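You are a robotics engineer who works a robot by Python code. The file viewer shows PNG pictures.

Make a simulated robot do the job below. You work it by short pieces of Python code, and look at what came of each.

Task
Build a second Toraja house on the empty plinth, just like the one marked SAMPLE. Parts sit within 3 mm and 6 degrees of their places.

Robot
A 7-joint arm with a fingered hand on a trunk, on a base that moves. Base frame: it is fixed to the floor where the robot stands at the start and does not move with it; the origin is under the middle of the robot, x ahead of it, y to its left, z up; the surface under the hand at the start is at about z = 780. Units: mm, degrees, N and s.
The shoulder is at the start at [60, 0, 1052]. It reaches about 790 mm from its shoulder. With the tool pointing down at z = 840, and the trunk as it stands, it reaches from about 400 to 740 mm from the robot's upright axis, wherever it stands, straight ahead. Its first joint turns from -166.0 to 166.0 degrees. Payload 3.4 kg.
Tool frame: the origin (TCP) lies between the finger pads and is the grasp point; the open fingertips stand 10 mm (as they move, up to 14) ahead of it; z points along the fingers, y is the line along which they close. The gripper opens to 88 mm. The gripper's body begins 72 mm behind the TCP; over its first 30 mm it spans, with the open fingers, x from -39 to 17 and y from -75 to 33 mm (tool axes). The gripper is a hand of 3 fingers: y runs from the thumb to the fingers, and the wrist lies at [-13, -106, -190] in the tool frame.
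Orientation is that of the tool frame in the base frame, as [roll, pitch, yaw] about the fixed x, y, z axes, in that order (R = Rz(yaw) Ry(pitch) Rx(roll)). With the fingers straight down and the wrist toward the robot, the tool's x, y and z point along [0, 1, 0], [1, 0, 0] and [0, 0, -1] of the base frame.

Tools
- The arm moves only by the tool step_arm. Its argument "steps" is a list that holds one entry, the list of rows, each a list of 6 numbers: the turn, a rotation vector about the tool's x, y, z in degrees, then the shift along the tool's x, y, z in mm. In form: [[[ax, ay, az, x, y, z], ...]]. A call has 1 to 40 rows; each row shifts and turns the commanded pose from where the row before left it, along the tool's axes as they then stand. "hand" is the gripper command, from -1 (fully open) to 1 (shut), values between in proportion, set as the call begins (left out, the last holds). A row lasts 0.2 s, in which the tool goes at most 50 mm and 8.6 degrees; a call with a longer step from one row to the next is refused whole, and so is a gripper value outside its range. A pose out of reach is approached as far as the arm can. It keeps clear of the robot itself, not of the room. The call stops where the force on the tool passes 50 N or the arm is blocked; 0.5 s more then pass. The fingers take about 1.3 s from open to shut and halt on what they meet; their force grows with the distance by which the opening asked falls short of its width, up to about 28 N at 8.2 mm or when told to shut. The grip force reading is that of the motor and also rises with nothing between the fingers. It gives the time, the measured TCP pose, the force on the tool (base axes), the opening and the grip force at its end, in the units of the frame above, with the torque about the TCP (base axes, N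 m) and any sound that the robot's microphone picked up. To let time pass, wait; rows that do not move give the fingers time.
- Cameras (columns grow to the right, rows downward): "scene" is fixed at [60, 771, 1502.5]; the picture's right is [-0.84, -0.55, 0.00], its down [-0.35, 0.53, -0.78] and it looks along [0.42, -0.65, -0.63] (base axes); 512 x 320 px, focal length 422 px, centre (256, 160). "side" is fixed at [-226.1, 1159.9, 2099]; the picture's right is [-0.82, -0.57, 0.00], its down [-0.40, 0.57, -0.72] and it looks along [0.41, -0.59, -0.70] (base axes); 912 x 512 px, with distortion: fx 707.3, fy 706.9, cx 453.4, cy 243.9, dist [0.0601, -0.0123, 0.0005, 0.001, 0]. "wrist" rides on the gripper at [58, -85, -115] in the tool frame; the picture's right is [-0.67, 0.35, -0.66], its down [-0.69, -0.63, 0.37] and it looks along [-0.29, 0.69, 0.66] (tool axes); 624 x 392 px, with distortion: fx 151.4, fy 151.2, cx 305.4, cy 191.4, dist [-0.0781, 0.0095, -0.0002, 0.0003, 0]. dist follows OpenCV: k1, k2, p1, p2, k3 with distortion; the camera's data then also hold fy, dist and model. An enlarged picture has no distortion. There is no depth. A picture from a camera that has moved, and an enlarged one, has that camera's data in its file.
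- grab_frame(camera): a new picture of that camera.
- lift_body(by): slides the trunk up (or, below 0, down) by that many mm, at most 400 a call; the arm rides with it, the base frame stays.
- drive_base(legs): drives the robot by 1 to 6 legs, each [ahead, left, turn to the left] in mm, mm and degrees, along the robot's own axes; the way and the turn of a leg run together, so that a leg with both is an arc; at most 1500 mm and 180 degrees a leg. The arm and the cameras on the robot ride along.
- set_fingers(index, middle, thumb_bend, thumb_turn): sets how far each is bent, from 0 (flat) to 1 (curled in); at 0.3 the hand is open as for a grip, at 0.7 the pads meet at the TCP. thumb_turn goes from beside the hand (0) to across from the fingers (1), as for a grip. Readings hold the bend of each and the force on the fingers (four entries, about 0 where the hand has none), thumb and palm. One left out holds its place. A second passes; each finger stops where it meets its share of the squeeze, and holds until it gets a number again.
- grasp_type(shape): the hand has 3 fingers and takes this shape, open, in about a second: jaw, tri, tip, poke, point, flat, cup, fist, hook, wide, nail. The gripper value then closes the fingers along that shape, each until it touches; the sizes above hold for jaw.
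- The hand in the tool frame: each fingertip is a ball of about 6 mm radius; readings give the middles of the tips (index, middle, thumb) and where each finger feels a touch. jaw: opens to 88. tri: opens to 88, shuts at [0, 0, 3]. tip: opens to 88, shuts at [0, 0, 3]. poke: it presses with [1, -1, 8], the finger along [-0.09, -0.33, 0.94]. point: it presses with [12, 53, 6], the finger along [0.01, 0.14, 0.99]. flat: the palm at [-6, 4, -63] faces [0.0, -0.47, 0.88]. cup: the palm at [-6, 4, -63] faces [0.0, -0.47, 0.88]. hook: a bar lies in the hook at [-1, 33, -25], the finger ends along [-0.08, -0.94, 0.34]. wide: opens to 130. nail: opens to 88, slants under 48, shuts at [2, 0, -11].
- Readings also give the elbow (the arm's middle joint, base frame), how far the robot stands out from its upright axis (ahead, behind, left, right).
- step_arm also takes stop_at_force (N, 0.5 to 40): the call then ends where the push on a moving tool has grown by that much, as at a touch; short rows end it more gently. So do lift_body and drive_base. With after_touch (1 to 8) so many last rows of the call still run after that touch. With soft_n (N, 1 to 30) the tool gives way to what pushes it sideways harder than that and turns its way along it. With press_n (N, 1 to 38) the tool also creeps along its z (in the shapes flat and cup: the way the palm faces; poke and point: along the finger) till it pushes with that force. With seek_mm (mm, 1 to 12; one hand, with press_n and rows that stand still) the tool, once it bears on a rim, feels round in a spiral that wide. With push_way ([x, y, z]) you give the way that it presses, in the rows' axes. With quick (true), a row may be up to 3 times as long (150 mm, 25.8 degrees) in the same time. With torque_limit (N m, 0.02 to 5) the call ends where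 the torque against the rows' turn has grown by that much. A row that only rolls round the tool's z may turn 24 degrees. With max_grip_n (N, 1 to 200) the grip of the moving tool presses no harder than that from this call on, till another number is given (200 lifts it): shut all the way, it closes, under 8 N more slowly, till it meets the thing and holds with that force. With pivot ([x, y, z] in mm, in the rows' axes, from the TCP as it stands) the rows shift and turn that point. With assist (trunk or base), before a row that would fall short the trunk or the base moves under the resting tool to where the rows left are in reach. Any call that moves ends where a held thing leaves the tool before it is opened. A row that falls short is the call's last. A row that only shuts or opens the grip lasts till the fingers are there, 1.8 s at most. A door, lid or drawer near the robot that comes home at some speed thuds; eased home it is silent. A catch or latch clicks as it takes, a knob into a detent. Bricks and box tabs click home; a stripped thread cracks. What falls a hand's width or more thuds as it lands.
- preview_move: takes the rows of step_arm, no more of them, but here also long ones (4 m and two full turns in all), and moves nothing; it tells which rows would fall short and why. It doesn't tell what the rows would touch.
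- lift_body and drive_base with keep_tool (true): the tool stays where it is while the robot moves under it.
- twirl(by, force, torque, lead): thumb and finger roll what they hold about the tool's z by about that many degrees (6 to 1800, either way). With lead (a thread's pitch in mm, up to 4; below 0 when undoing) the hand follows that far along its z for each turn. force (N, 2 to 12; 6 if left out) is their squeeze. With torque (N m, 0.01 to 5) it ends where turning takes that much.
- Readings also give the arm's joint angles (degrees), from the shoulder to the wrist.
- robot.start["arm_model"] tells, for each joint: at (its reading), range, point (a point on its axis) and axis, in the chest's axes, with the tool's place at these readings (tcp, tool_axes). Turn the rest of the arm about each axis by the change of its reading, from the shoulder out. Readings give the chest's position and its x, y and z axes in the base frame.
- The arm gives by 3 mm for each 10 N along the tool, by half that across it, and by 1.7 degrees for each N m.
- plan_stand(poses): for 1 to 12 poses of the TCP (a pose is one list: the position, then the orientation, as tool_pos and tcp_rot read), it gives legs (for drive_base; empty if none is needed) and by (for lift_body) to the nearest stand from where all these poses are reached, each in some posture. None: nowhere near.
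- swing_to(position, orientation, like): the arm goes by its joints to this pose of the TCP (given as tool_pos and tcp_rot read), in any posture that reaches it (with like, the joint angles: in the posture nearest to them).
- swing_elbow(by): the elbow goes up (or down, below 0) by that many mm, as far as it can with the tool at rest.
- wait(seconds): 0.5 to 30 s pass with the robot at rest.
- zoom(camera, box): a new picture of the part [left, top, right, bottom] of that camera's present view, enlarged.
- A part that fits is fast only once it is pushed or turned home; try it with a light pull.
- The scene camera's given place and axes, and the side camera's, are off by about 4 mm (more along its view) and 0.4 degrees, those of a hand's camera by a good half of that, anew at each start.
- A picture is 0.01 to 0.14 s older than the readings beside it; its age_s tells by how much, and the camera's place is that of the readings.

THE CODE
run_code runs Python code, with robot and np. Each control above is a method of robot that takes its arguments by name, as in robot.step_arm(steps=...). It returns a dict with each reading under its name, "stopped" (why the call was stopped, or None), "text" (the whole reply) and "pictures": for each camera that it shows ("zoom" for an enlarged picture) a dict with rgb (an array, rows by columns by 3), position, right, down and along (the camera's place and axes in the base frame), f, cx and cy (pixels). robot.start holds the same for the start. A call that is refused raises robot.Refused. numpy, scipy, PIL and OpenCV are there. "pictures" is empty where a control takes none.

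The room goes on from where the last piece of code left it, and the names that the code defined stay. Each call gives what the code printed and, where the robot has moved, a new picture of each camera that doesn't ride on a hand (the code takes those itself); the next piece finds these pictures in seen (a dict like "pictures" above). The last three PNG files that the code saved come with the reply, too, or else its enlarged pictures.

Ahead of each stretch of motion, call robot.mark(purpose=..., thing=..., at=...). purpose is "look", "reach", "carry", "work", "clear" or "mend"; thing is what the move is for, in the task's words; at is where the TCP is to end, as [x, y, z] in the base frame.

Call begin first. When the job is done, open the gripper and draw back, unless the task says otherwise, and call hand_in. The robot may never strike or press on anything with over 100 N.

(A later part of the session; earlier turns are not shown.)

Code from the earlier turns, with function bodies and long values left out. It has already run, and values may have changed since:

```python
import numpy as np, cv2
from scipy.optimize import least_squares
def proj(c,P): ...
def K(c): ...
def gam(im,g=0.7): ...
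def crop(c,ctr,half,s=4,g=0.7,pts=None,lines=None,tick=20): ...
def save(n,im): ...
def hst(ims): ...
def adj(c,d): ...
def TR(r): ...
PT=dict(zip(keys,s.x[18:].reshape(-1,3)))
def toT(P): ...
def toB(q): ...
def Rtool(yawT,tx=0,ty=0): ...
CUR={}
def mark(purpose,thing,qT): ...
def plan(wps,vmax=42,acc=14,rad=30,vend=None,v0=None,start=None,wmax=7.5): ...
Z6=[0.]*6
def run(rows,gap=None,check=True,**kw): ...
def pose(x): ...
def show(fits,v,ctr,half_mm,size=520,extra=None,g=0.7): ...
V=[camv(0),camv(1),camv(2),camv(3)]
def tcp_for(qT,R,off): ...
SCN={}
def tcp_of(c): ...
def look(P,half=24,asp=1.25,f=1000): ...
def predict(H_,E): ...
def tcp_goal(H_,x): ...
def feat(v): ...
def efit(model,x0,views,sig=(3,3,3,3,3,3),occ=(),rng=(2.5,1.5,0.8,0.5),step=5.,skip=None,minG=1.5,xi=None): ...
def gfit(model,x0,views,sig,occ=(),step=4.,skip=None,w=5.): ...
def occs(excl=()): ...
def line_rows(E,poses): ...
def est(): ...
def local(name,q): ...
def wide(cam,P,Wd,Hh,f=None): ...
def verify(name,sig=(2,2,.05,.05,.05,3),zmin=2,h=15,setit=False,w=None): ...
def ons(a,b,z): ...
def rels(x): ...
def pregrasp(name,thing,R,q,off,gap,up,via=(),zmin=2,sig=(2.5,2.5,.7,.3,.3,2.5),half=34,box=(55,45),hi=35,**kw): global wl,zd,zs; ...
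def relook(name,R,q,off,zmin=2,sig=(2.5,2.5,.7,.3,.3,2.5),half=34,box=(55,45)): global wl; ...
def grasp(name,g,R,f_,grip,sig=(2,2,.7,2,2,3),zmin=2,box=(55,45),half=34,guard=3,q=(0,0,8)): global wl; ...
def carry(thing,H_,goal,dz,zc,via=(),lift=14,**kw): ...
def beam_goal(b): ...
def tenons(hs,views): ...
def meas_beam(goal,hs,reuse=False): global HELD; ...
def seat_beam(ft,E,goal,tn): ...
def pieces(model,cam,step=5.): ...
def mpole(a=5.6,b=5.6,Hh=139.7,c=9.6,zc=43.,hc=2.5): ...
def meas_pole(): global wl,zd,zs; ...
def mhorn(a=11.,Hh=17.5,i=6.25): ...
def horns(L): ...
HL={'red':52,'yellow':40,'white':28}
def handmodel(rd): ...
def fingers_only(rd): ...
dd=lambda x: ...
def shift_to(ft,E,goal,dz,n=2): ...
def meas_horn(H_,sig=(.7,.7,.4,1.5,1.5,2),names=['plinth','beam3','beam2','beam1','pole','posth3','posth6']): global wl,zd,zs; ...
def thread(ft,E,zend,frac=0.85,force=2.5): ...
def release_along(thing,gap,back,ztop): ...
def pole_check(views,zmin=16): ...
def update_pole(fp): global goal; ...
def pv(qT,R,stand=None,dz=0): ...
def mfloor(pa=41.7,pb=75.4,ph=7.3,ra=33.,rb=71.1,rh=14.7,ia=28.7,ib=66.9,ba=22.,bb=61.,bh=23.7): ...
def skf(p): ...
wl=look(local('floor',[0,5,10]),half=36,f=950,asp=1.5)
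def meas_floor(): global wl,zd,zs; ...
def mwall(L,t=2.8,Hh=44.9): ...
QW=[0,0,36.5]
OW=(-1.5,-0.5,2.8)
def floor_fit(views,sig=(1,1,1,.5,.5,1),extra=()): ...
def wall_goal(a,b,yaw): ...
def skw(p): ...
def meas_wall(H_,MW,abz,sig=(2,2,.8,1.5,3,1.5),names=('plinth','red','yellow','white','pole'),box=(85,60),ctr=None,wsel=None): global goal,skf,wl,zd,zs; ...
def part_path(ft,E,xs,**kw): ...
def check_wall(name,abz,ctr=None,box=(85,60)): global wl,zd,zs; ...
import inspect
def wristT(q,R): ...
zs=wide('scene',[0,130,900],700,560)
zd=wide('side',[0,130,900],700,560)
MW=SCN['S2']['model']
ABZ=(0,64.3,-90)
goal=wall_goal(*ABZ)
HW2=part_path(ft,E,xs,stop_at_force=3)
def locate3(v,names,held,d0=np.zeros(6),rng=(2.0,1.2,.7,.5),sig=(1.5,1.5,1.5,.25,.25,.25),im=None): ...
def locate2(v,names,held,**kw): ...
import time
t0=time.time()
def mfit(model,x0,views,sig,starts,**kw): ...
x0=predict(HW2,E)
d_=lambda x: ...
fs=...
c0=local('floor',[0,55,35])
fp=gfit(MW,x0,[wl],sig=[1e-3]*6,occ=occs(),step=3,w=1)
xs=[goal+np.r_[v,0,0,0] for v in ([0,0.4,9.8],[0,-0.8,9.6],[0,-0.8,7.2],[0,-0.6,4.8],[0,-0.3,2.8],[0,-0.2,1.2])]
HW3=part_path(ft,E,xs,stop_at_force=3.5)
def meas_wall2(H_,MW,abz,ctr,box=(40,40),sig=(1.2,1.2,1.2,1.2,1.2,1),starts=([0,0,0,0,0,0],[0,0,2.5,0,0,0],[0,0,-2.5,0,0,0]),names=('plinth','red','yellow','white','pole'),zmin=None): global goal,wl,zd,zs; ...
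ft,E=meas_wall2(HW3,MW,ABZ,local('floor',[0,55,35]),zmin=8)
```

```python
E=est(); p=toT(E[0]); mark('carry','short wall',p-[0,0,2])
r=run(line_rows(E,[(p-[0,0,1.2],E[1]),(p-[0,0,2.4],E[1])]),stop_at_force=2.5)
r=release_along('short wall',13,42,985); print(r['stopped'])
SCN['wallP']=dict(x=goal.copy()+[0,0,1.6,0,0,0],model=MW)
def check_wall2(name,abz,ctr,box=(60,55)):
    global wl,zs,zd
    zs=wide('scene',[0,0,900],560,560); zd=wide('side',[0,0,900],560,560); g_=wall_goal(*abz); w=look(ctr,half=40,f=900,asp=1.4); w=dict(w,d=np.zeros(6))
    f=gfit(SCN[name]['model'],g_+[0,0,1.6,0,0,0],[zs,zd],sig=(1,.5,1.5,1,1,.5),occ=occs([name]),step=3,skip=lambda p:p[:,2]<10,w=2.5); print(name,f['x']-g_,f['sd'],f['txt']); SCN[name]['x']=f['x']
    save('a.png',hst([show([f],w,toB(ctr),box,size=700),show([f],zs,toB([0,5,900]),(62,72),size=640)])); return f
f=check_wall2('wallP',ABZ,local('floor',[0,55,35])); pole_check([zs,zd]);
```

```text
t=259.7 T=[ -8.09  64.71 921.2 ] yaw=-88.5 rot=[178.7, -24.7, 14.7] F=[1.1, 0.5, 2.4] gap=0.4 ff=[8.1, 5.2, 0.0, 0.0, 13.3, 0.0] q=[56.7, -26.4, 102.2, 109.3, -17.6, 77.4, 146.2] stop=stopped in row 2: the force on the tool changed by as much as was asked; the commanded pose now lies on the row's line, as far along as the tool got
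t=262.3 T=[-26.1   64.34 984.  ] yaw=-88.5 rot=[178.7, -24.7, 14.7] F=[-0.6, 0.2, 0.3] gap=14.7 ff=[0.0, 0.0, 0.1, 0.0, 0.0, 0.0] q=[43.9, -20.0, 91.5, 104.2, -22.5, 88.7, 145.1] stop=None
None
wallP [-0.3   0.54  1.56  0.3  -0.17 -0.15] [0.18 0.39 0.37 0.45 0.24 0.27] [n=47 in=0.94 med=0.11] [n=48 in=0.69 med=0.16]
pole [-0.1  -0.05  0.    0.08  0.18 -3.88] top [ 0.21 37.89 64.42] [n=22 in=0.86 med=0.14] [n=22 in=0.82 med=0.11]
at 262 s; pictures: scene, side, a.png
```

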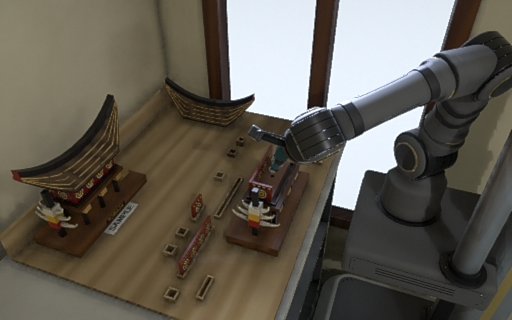

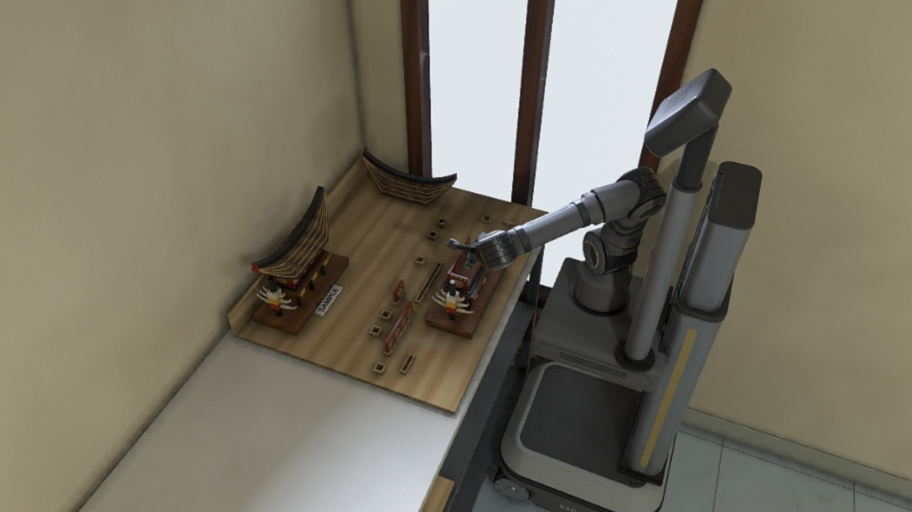

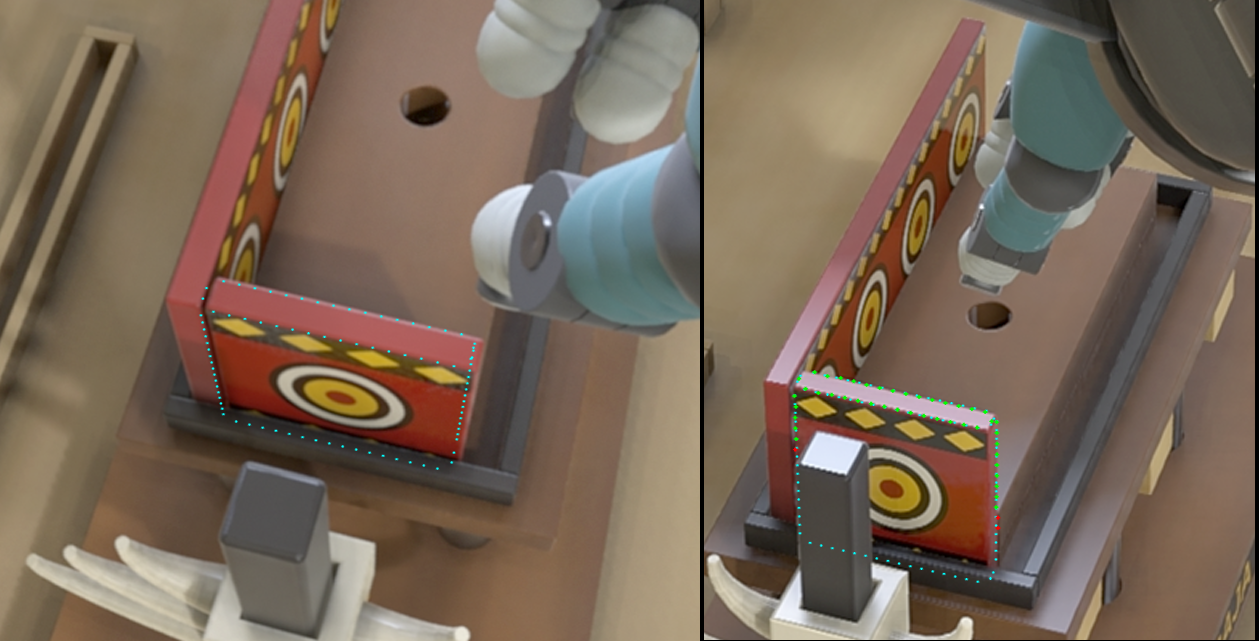

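```python
print([ (k,type(v)) for k,v in (V.items() if isinstance(V,dict) else enumerate(V))]); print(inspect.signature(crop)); print(PT)
s1=wide('scene',[-30,-260,800],700,500); s2=wide('side',[-30,-260,800],700,500)
s3=wide('scene',[385,60,880],800,700); s4=wide('side',[385,60,880],800,700)
save('a.png',hst([s1['rgb'],s2['rgb']])); save('b.png',hst([gam(s3['rgb']),gam(s4['rgb'])]))
```

```text
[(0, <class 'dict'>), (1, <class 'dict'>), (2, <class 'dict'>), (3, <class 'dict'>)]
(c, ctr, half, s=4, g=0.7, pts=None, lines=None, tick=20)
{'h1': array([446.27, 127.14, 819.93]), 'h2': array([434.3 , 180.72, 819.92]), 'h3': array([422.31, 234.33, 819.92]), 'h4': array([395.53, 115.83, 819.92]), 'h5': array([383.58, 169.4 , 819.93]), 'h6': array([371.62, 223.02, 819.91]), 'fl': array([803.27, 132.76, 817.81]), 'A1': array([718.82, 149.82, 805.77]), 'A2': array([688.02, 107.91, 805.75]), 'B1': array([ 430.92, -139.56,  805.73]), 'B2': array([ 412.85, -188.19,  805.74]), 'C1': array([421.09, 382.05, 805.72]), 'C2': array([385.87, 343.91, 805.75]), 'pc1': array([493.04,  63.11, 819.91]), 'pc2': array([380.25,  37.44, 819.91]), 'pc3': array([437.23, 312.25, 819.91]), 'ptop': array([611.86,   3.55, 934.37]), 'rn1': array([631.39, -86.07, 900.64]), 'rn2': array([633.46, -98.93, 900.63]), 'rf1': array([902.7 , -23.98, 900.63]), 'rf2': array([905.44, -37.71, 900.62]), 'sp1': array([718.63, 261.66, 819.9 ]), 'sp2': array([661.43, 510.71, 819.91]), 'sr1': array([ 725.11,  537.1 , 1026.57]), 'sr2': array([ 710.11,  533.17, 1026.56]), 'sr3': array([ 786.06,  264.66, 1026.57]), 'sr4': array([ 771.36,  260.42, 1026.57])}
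at 262 s; pictures: a.png, b.png
```

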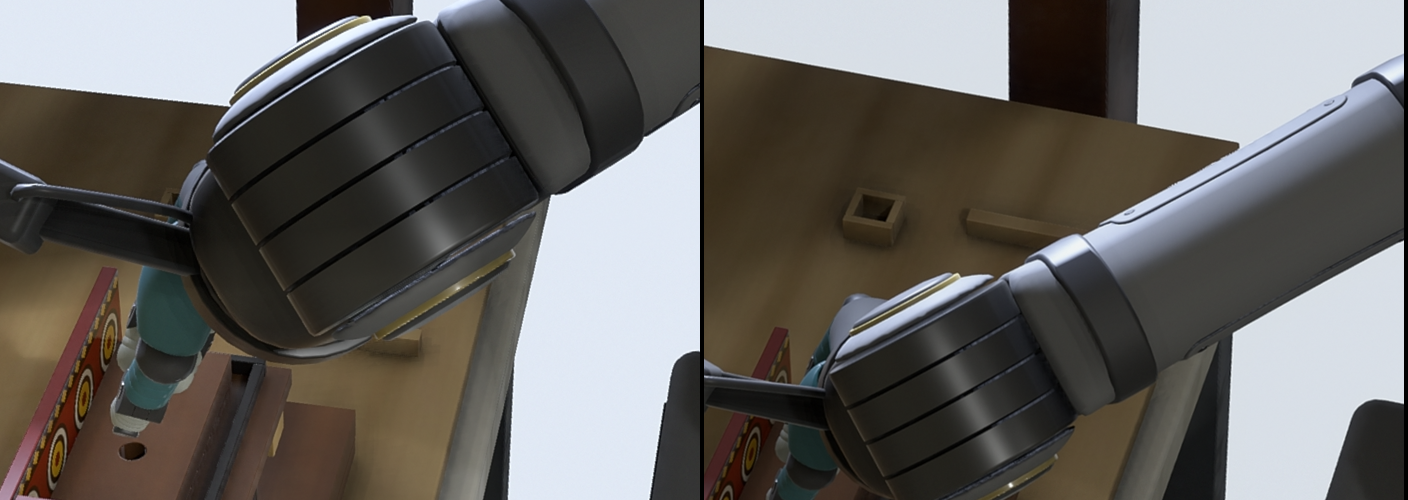

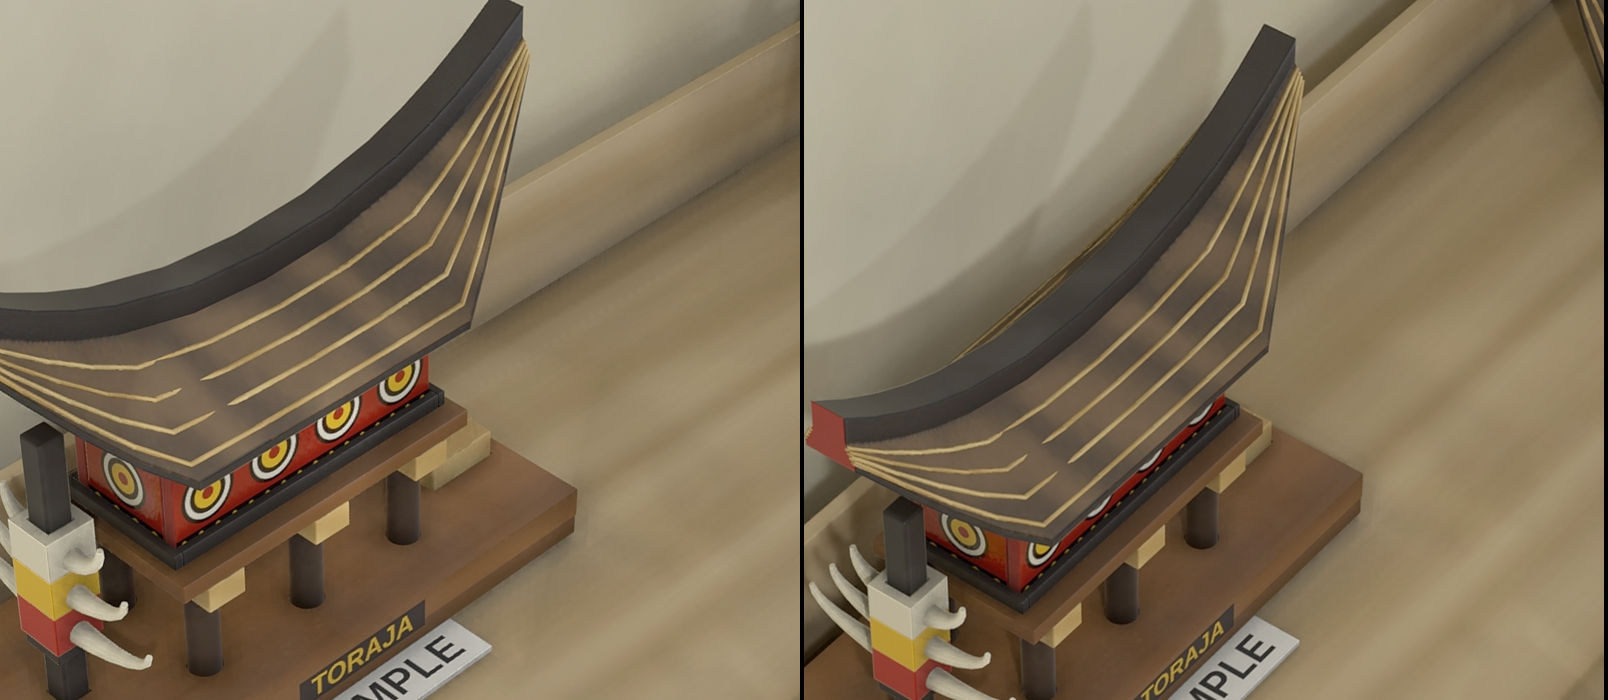

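```python
R=Rtool(0); print(QW,OW)
g0=tcp_for(local('S1',QW),R,OW)
g,R,f_=pregrasp('S1','short wall',R,QW,OW,22,24,via=[(np.r_[g0[:2],975],R)],zmin=14,half=30,box=(50,42),hi=35)
```

```text
[0, 0, 36.5] (-1.5, -0.5, 2.8)
t=266.4 T=[153.35  75.32 858.4 ] yaw=0.3 rot=[-179.8, 0.3, 102.9] F=[-0.3, 0.7, 0.2] gap=23.5 ff=[0.1, 0.1, 0.1, 0.0, 0.0, 0.0] q=[108.1, -27.1, 129.0, 103.2, 7.1, 26.0, 24.4] stop=None
S1 by reading [ 0.16 -0.11  0.2  -0.   -0.06  0.38] [0.52 0.24 0.68 0.24 0.29 0.74] [n=18 in=1.00 med=0.06]
to go [  0.09  -1.44 -24.43] [[5.9, 16.7, 2.3], [-10.8, 17.0, 2.1], [0.7, -17.6, 1.7]]
at 266 s; pictures: scene, side, a.png
```

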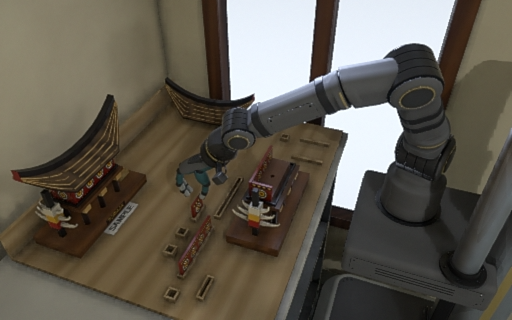

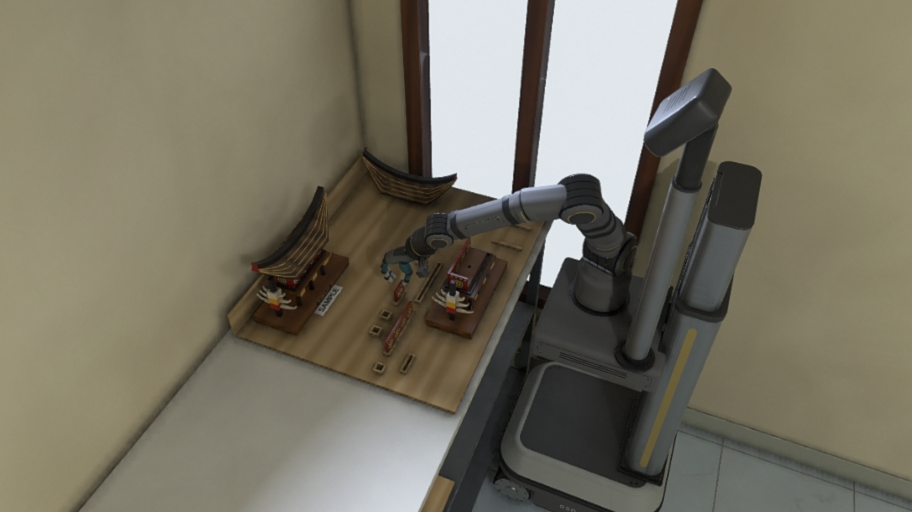

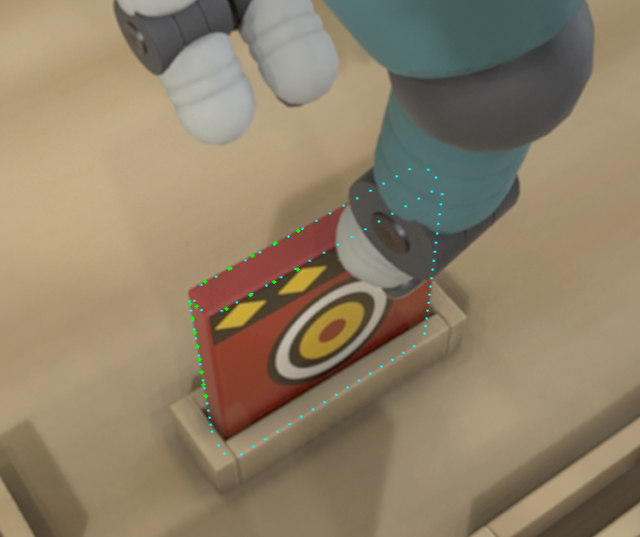

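```python
mark('reach','short wall',g)
HW=grasp('S1',g,R,f_,13,zmin=14,box=(50,42),half=30,q=(0,0,30),sig=(1.5,1.5,.7,1,3,1.5))
MW=SCN['S1']['model']; ABZ=(0,-64.3,90); goal=wall_goal(*ABZ)
x=goal.copy(); x[2]+=21.5; x[0]-=4.5; x[1]-=1.0; gq,gR=tcp_goal(HW,x); E=TR(CUR); p=toT(E[0]); zc=985
w=[(p+[0,0,18],E[1]),(np.r_[p[:2],zc],None),(np.r_[gq[:2],zc],gR),(gq,gR)]
rows=plan(w,start=E,rad=[4,45,18]); print(gq,len(rows),robot.preview_move(steps=[rows])['text'][:400])
```

```text
t=268.1 T=[153.78  72.66 833.6 ] yaw=0.3 rot=[179.9, -0.1, 102.9] F=[0.2, -0.7, -0.1] gap=23.5 ff=[0.0, 0.0, 0.0, 0.1, 0.1, 0.1] q=[110.1, -29.2, 131.3, 105.1, 9.5, 21.5, 23.4] stop=None
t=269.7 T=[153.76  72.56 833.5 ] yaw=0.3 rot=[179.9, -0.1, 102.9] F=[-0.3, -0.6, 0.6] gap=6.3 ff=[6.8, 3.2, 0.0, 0.1, 9.8, 0.1] q=[110.1, -29.2, 131.3, 105.1, 9.5, 21.5, 23.4] stop=None
[[5.2, 4.4, 2.4], [-8.4, 6.2, 1.7], [0.4, -8.0, 1.0]] [[5.0, 1.6, 3.8], [-9.1, 2.2, 1.8], [0.3, -3.8, 0.6]]
held [ 0.46 -0.68  0.28 -0.43 -0.47 -0.22] [0.96 0.43 0.65 0.5  1.17 0.83] [n=17 in=1.00 med=0.02]
in hand [-0.91 -0.37 38.55]
[ -5.88 -64.58 941.11] 16 every row is in reach
fingertips at the last pose, as now bent (base frame): [[411.0, 114.0, 938.0], [424.0, 118.0, 939.0], [418.0, 102.0, 940.0]]
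at 270 s; pictures: scene, side, a.png
```

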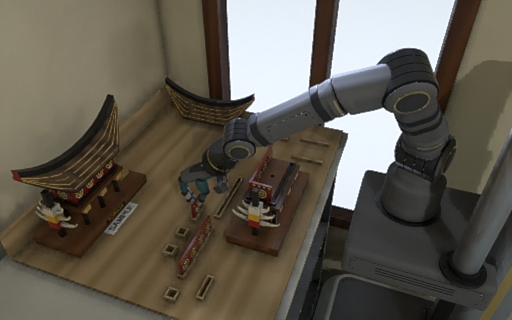

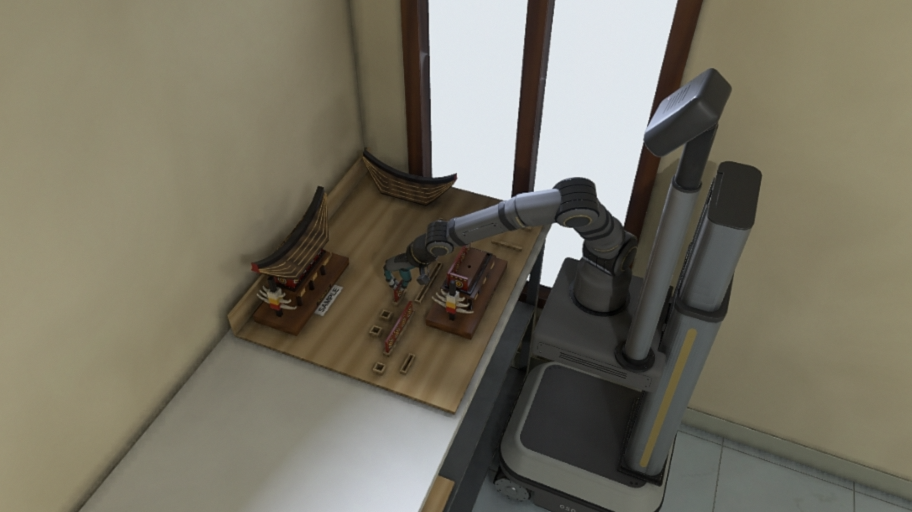

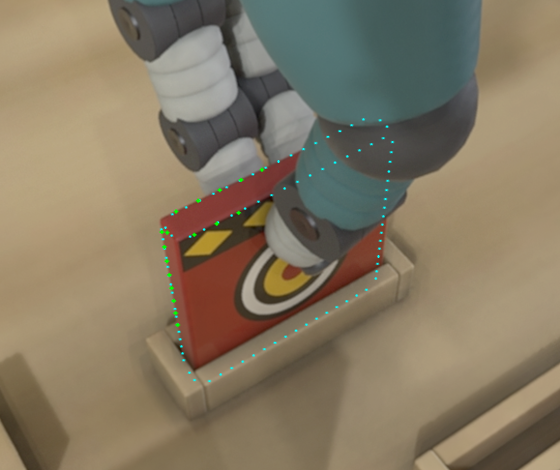

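```python
S1bak=SCN.pop('S1'); mark('carry','short wall',tcp_goal(HW,goal)[0])
r=run(rows); print(r['stopped'],r['fingertips'],r.get('touch'))
ft,E=meas_wall2(HW,MW,ABZ,local('floor',[0,-60,35]),box=(55,50),sig=(2,2,1.2,4,2,2),names=('plinth','stairs','pole'))
```

```text
t=273.6 T=[ -6.42 -63.98 941.  ] yaw=89.7 rot=[-179.9, -0.3, -167.7] F=[0.6, -0.5, -0.1] gap=4.1 ff=[7.5, 3.0, 0.0, 0.0, 10.3, 0.0] q=[114.2, 16.8, 115.9, 117.4, 23.2, 70.1, -95.0] stop=None
None [[4.3, 5.9, 3.0], [-8.7, 5.5, 2.7], [0.3, -7.6, 2.2]] [[4.4, 2.7, 3.6], [-8.9, 1.3, 2.9], [0.3, -3.9, 1.7]]
locate [(227, 287), (226, 288), (226, 288), (225, 287), (224, 288), (179, 261), (178, 267), (104, 168)] [-1.38  0.62  0.62 -0.15 -0.16 -0.  ]
pred reading [-4.91 -0.17 21.39  0.35 -0.2  -0.01] located [-5.78  0.24 21.85  0.16 -0.33 -0.01]
108 [-5.16 -4.91 21.89 -5.29  0.15 -3.87] [n=47 in=0.89 med=0.07] [n=40 in=0.78 med=0.09] [n=38 in=0.92 med=0.09]
105 [-5.14 -4.85 21.94 -5.22  0.1  -3.74] [n=47 in=0.83 med=0.07] [n=40 in=0.78 med=0.08] [n=38 in=0.92 med=0.07]
83 [-2.01  2.45 17.57  0.16  1.8  -2.36] [n=31 in=0.81 med=0.11] [n=40 in=0.70 med=0.08] [n=38 in=0.79 med=0.15]
at 274 s; pictures: scene, side, a.png
```

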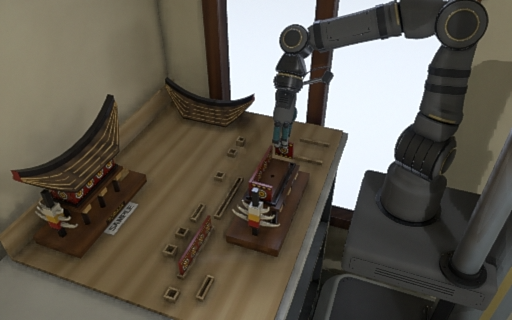

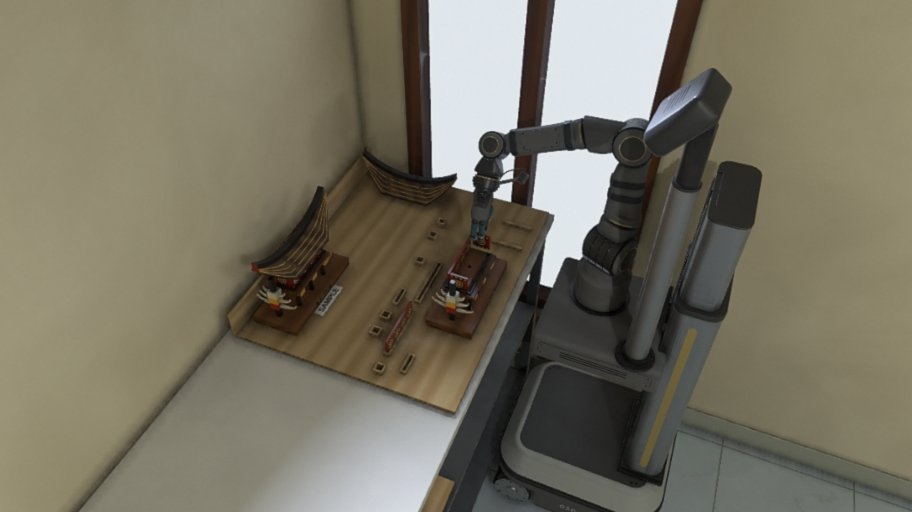

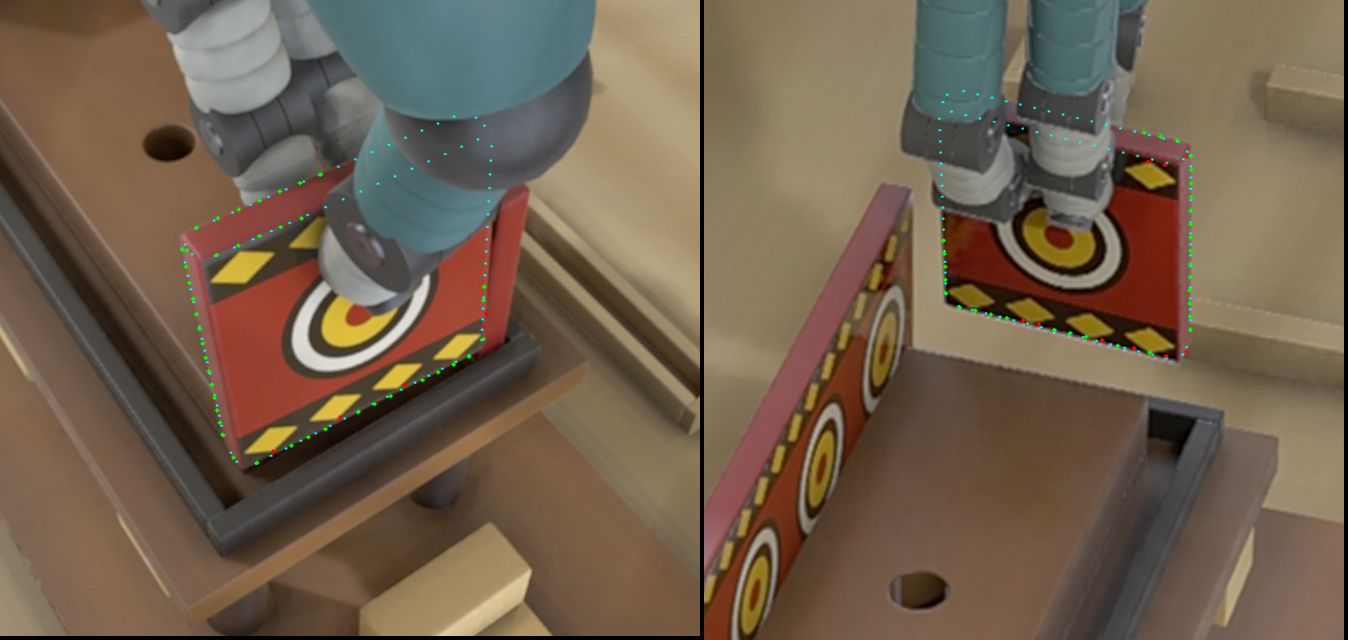

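```python
x1=ft['x']; dlt=np.r_[x1[:5]-goal[:5],(x1[5]-goal[5]+90)%180-90]
xs=[goal+np.r_[-3.8,-3.2,21,dlt[3:]*0.4],goal+[-2.2,-1.9,19.5,0,0,0],goal+[-1.0,-1.6,16.5,0,0,0],goal+[-0.7,-1.5,13.8,0,0,0],goal+[-0.7,-1.5,11.5,0,0,0]]
HW2=part_path(ft,E,xs,stop_at_force=3)
ft,E=meas_wall2(HW2,MW,ABZ,local('floor',[0,-60,35]),box=(55,50),sig=(1.5,1.5,1.2,2.5,1.5,2),names=('plinth','stairs','pole'))
```

```text
t=274.9 T=[ -2.4 -65.7 932.3] yaw=93.5 rot=[175.2, -0.4, -163.8] F=[0.4, 0.0, 0.2] gap=3.6 ff=[7.5, 2.9, 0.0, 0.0, 10.3, 0.0] q=[106.5, 11.3, 103.0, 116.5, 31.8, 74.4, -107.3] stop=None
part z above goal ~ 13.2
locate [(208, 258), (195, 263), (194, 266), (193, 267), (193, 267), (193, 267), (193, 267), (178, 245)] [ 0.84  0.4   0.39 -0.14  0.03  0.18]
pred reading [-0.16 -3.63 12.38 -0.22  0.33  0.03] located [ 0.29 -3.6  12.5  -0.36  0.38  0.2 ]
83 [-1.17 -1.85 12.5   0.05  0.18  0.07] [n=46 in=0.85 med=0.06] [n=26 in=0.85 med=0.10] [n=25 in=0.88 med=0.04]
83 [-1.17 -1.86 12.51  0.05  0.17  0.06] [n=46 in=0.85 med=0.05] [n=26 in=0.85 med=0.10] [n=25 in=0.88 med=0.04]
83 [-1.18 -1.84 12.49  0.05  0.19  0.08] [n=46 in=0.85 med=0.05] [n=26 in=0.85 med=0.10] [n=25 in=0.88 med=0.03]
at 275 s; pictures: scene, side, a.png
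```

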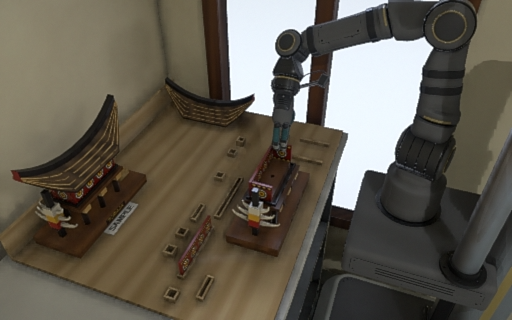

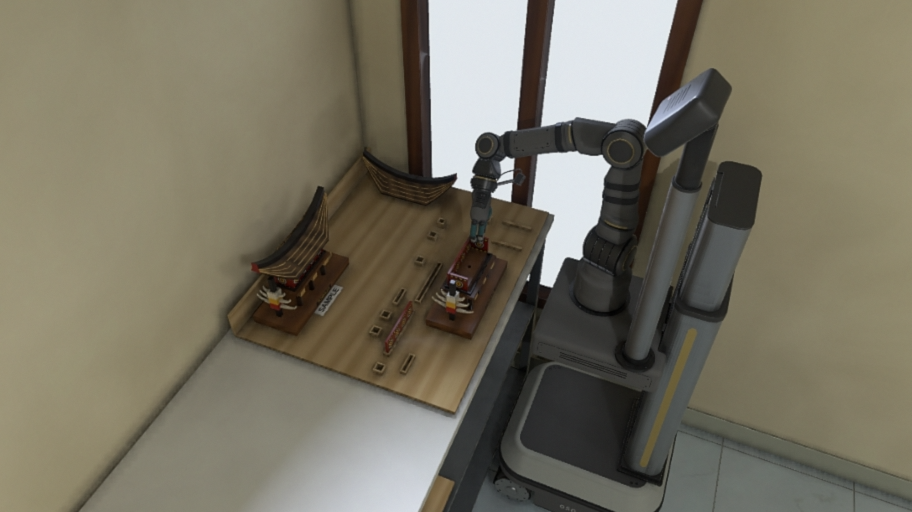

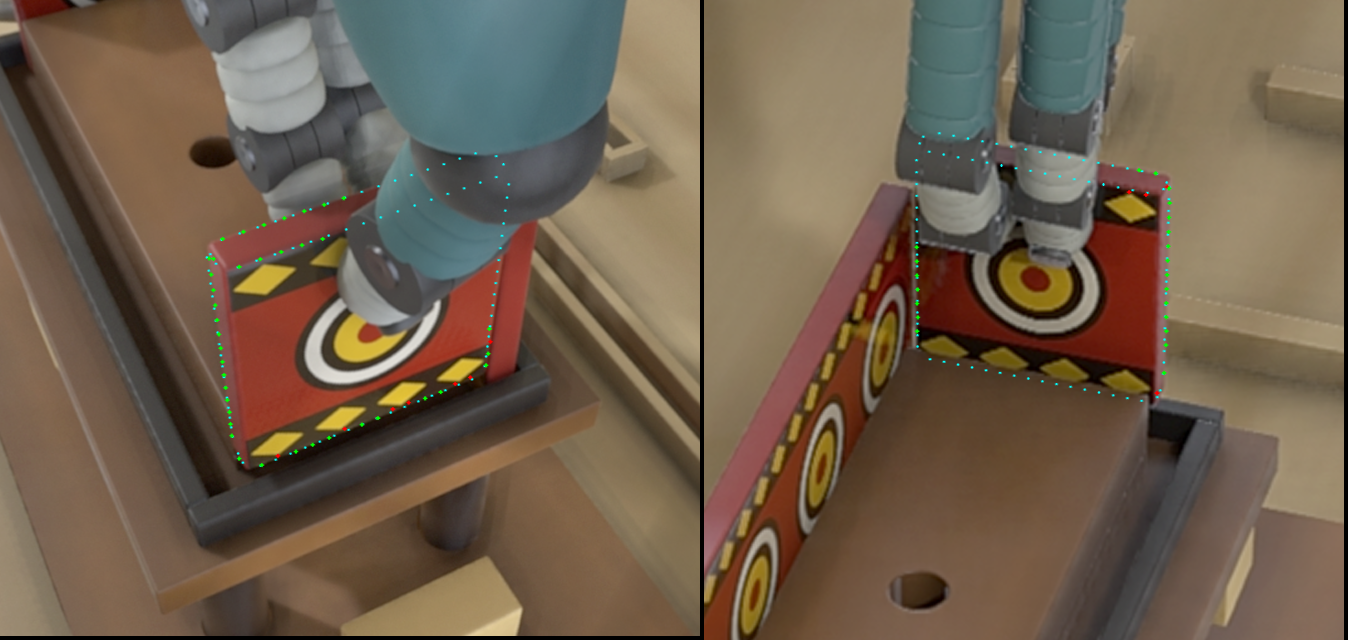

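```python
xs=[goal+np.r_[v,0,0,0] for v in ([-0.3,-0.4,11.8],[0.1,0.8,10.8],[0.1,0.8,8.2],[0.1,0.6,5.6],[0.1,0.3,3.2],[0.1,0.2,1.6],[0.1,0.2,0.4])]
HW3=part_path(ft,E,xs,stop_at_force=3.0); print(CUR['mean force'] if 'mean force' in CUR else '')
ft,E=meas_wall2(HW3,MW,ABZ,local('floor',[0,-60,35]),box=(55,50),names=('plinth','stairs','pole'),zmin=9)
```

```text
t=277.3 T=[ -0.6  -64.06 920.2 ] yaw=93.6 rot=[175.0, 0.0, -163.8] F=[0.0, 0.0, 1.5] gap=4.7 ff=[8.0, 3.3, 0.1, 0.0, 11.2, 0.1] q=[103.2, 9.9, 99.1, 117.9, 33.4, 72.9, -109.9] stop=stopped in row 7: the force on the tool changed by as much as was asked; the commanded pose now lies on the row's line, as far along as the tool got
part z above goal ~ 0.4

locate [(201, 274), (200, 279), (200, 276), (200, 283), (198, 281), (198, 280), (168, 263), (149, 236)] [ 0.39  0.81 -0.64  0.    0.07  0.03]
pred reading [ 0.44 -0.08  0.28  0.41 -0.26 -0.11] located [ 0.78  0.71 -0.38  0.43 -0.2  -0.08]
53 [ 0.72 -0.21  1.19 -0.29 -0.11 -0.15] [n=26 in=1.00 med=0.03] [n=17 in=0.88 med=0.12] [n=15 in=0.80 med=0.05]
53 [ 0.73 -0.18  1.21 -0.26 -0.13 -0.11] [n=26 in=1.00 med=0.03] [n=18 in=0.83 med=0.14] [n=15 in=0.80 med=0.04]
38 [ 1.63  2.54 -2.49 -0.94  0.03 -0.88] [n=17 in=1.00 med=0.04] [n=11 in=0.91 med=0.12] [n=12 in=0.92 med=0.13]
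at 277 s; pictures: scene, side, a.png
```

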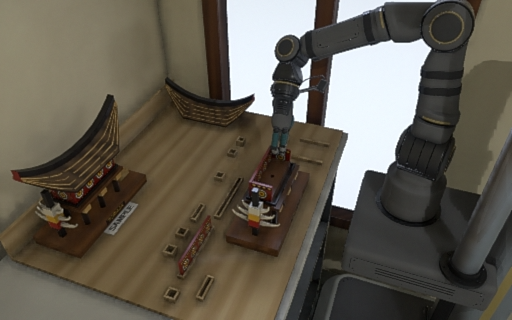

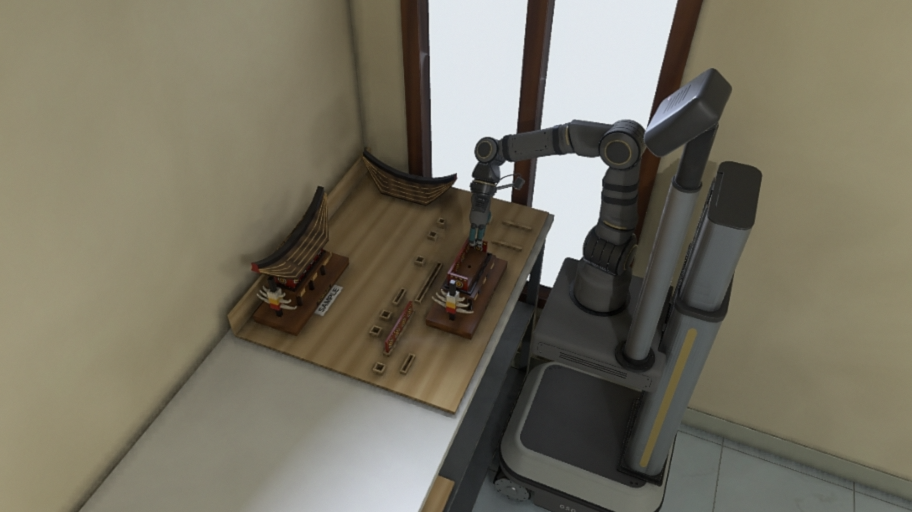

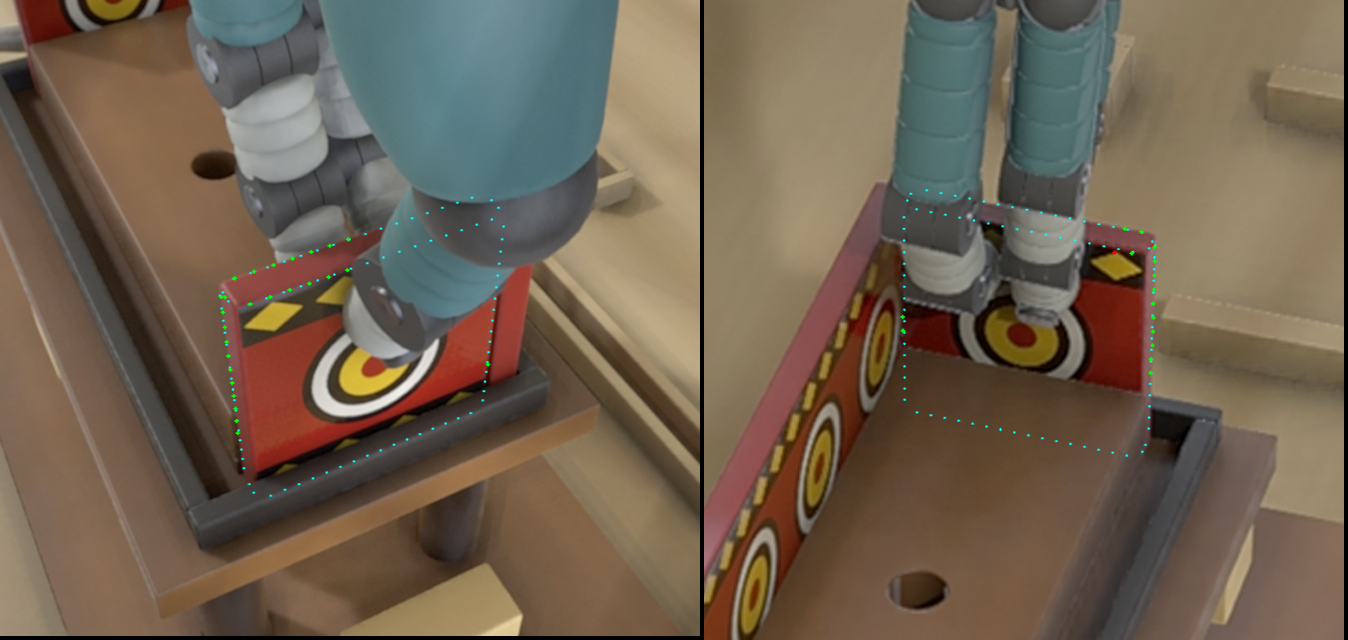

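```python
E=est(); p=toT(E[0]); mark('clear','short wall',p+[0,0,30])
r=run([Z6]+plan([(p+[0,0,30],E[1])],start=E,vend=20),gap=16)
SCN['wallS']=dict(x=goal.copy()+[0.5,0,1.4,0,0,0],model=MW); ABS=ABZ
R=Rtool(0); g0=tcp_for(local('L2',QW),R,OW); p=toT(est()[0])
g,R,f_=pregrasp('L2','long wall',R,QW,OW,22,24,via=[(np.r_[p[:2],975],None),(np.r_[g0[:2],975],R)],zmin=16,half=40,box=(80,62),hi=35)
zs=wide('scene',[0,0,900],560,560); zd=wide('side',[0,0,900],560,560)
for n,abz in (('wallS',ABS),('wallP',(0,64.3,-90))):
    g_=wall_goal(*abz); f=gfit(SCN[n]['model'],g_+[0,0,1.5,0,0,0],[zs,zd],sig=(1,.5,1.5,1,1,.5),occ=occs([n]),step=3,skip=lambda p:p[:,2]<10,w=2.5); print(n,f['x']-g_,f['txt'])
save('b.png',hst([zs['rgb'],zd['rgb']]))
```

```text
t=279.9 T=[ -1.4  -63.06 950.9 ] yaw=93.6 rot=[175.1, 0.0, -163.8] F=[-0.9, 0.9, 0.9] gap=16.3 ff=[0.0, 0.0, 0.0, 0.0, 0.0, 0.1] q=[108.4, 14.5, 107.3, 114.5, 29.1, 75.2, -102.9] stop=None
t=284.7 T=[105.84 175.04 857.1 ] yaw=-0.0 rot=[180.0, 0.0, 102.6] F=[1.3, 0.5, 0.0] gap=21.6 ff=[0.1, 0.0, 0.0, 0.1, 0.0, 0.0] q=[94.1, -33.2, 127.5, 96.8, 1.2, 33.3, 44.1] stop=None
L2 by reading [ 0.57  0.23  0.99 -0.1  -0.21 -0.09] [0.24 0.11 0.35 0.2  0.27 0.15] [n=46 in=1.00 med=0.08]
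to go [ -0.03  -0.92 -22.18] [[5.0, 17.1, 3.4], [-9.5, 17.0, 3.9], [-1.3, -18.2, 2.5]]
wallS [ 0.97  0.64  2.82 -1.74  0.98  0.26] [n=13 in=0.54 med=0.22] [n=23 in=0.74 med=0.11]
wallP [-0.53  0.39  0.77  0.89  0.32 -0.34] [n=33 in=0.94 med=0.09] [n=39 in=0.67 med=0.14]
at 285 s; pictures: scene, side, a.png, b.png
```

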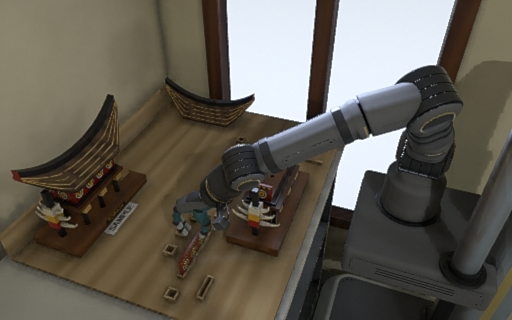

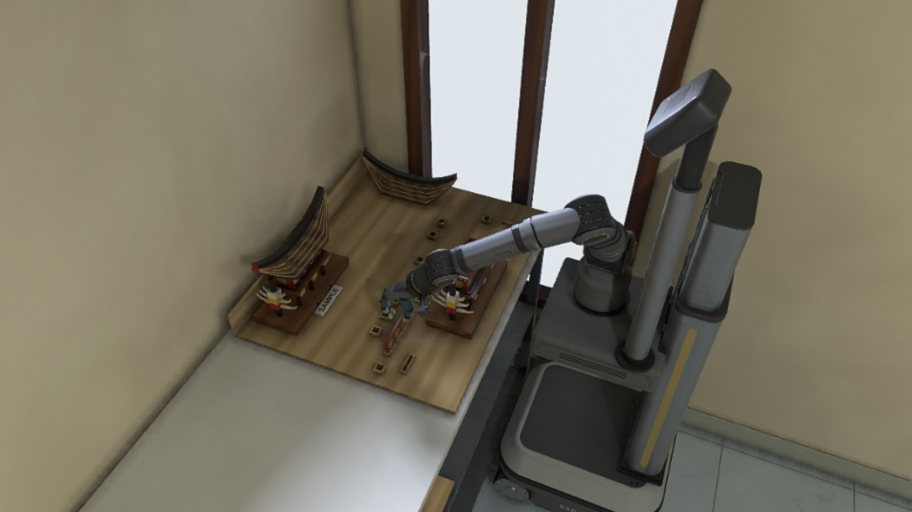

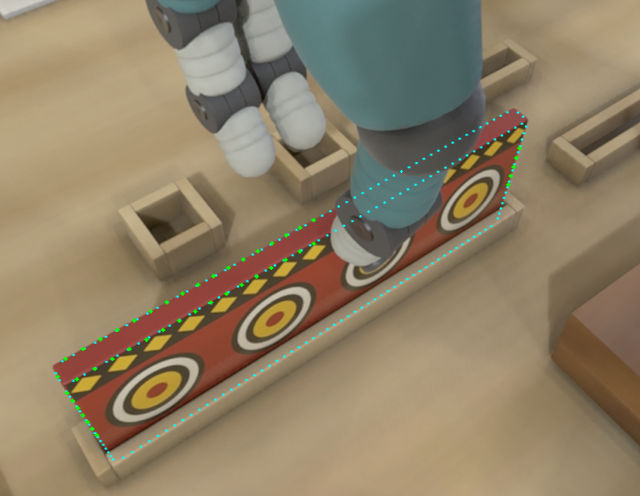

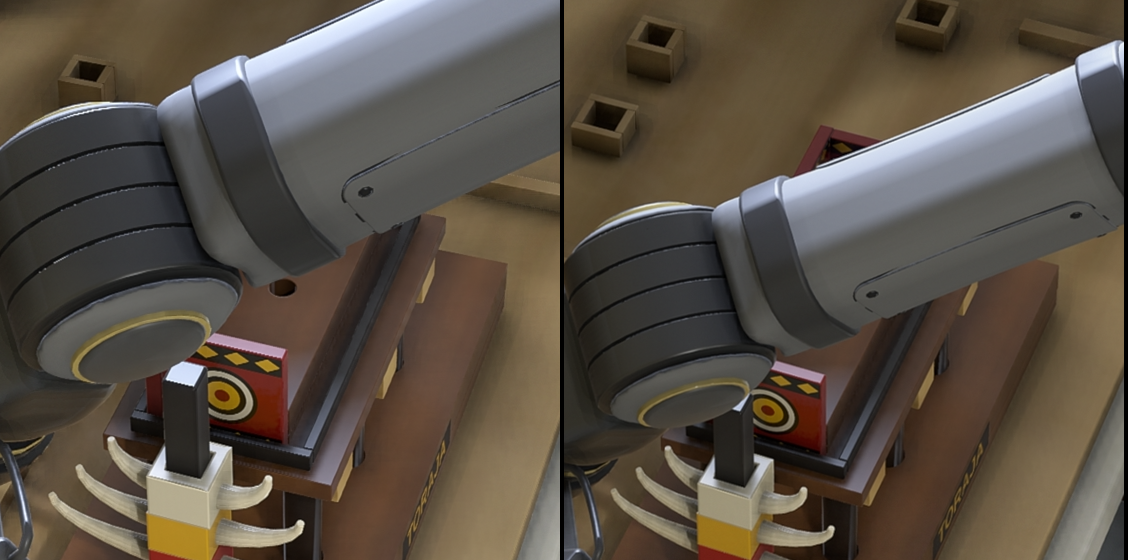

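```python
mark('reach','long wall',g)
HW=grasp('L2',g,R,f_,14,zmin=16,box=(80,62),half=40,q=(0,0,30),sig=(1.5,1.5,.7,1,3,1.5))
MW=SCN['L2']['model']; ABZ=(-25.5,0,0); goal=wall_goal(*ABZ)
x=goal.copy(); x[2]+=21.5; x[0]-=6.5; gq,gR=tcp_goal(HW,x); E=TR(CUR); p=toT(E[0]); zc=1002
w=[(p+[0,0,18],E[1]),(np.r_[p[:2],zc],None),(np.r_[gq[:2],zc],gR),(gq,gR)]
rows=plan(w,start=E,rad=[4,40,24]); print(gq,len(rows),robot.preview_move(steps=[rows])['text'][:400])
```

```text
t=286.1 T=[105.28 173.94 835.5 ] yaw=-0.1 rot=[180.0, 0.0, 102.5] F=[-0.1, -0.4, -0.4] gap=21.6 ff=[0.0, 0.1, 0.0, 0.1, 0.0, 0.1] q=[94.6, -35.4, 128.4, 98.6, 2.6, 29.9, 44.4] stop=None
t=287.6 T=[105.28 173.94 835.4 ] yaw=-0.1 rot=[180.0, 0.0, 102.5] F=[-0.6, 0.0, 0.8] gap=0.8 ff=[7.5, 2.4, 0.0, 0.0, 9.9, 0.0] q=[94.6, -35.4, 128.4, 98.6, 2.6, 29.9, 44.4] stop=None
[[4.8, 5.6, 4.4], [-8.7, 7.8, 3.2], [0.3, -6.5, 1.8]] [[5.1, 3.1, 3.5], [-9.0, 3.4, 3.5], [-0.2, -3.7, 3.3]]
held [ 1.34 -0.41  0.41  0.03 -1.02  0.12] [0.89 0.17 0.61 0.29 0.82 0.24] [n=38 in=1.00 med=0.02]
in hand [-1.77  1.53 39.37]
[-33.03   1.96 941.95] 13 every row is in reach
fingertips at the last pose, as now bent (base frame): [[382.0, 175.0, 937.0], [386.0, 161.0, 938.0], [370.0, 167.0, 939.0]]
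at 288 s; pictures: scene, side, a.png
```

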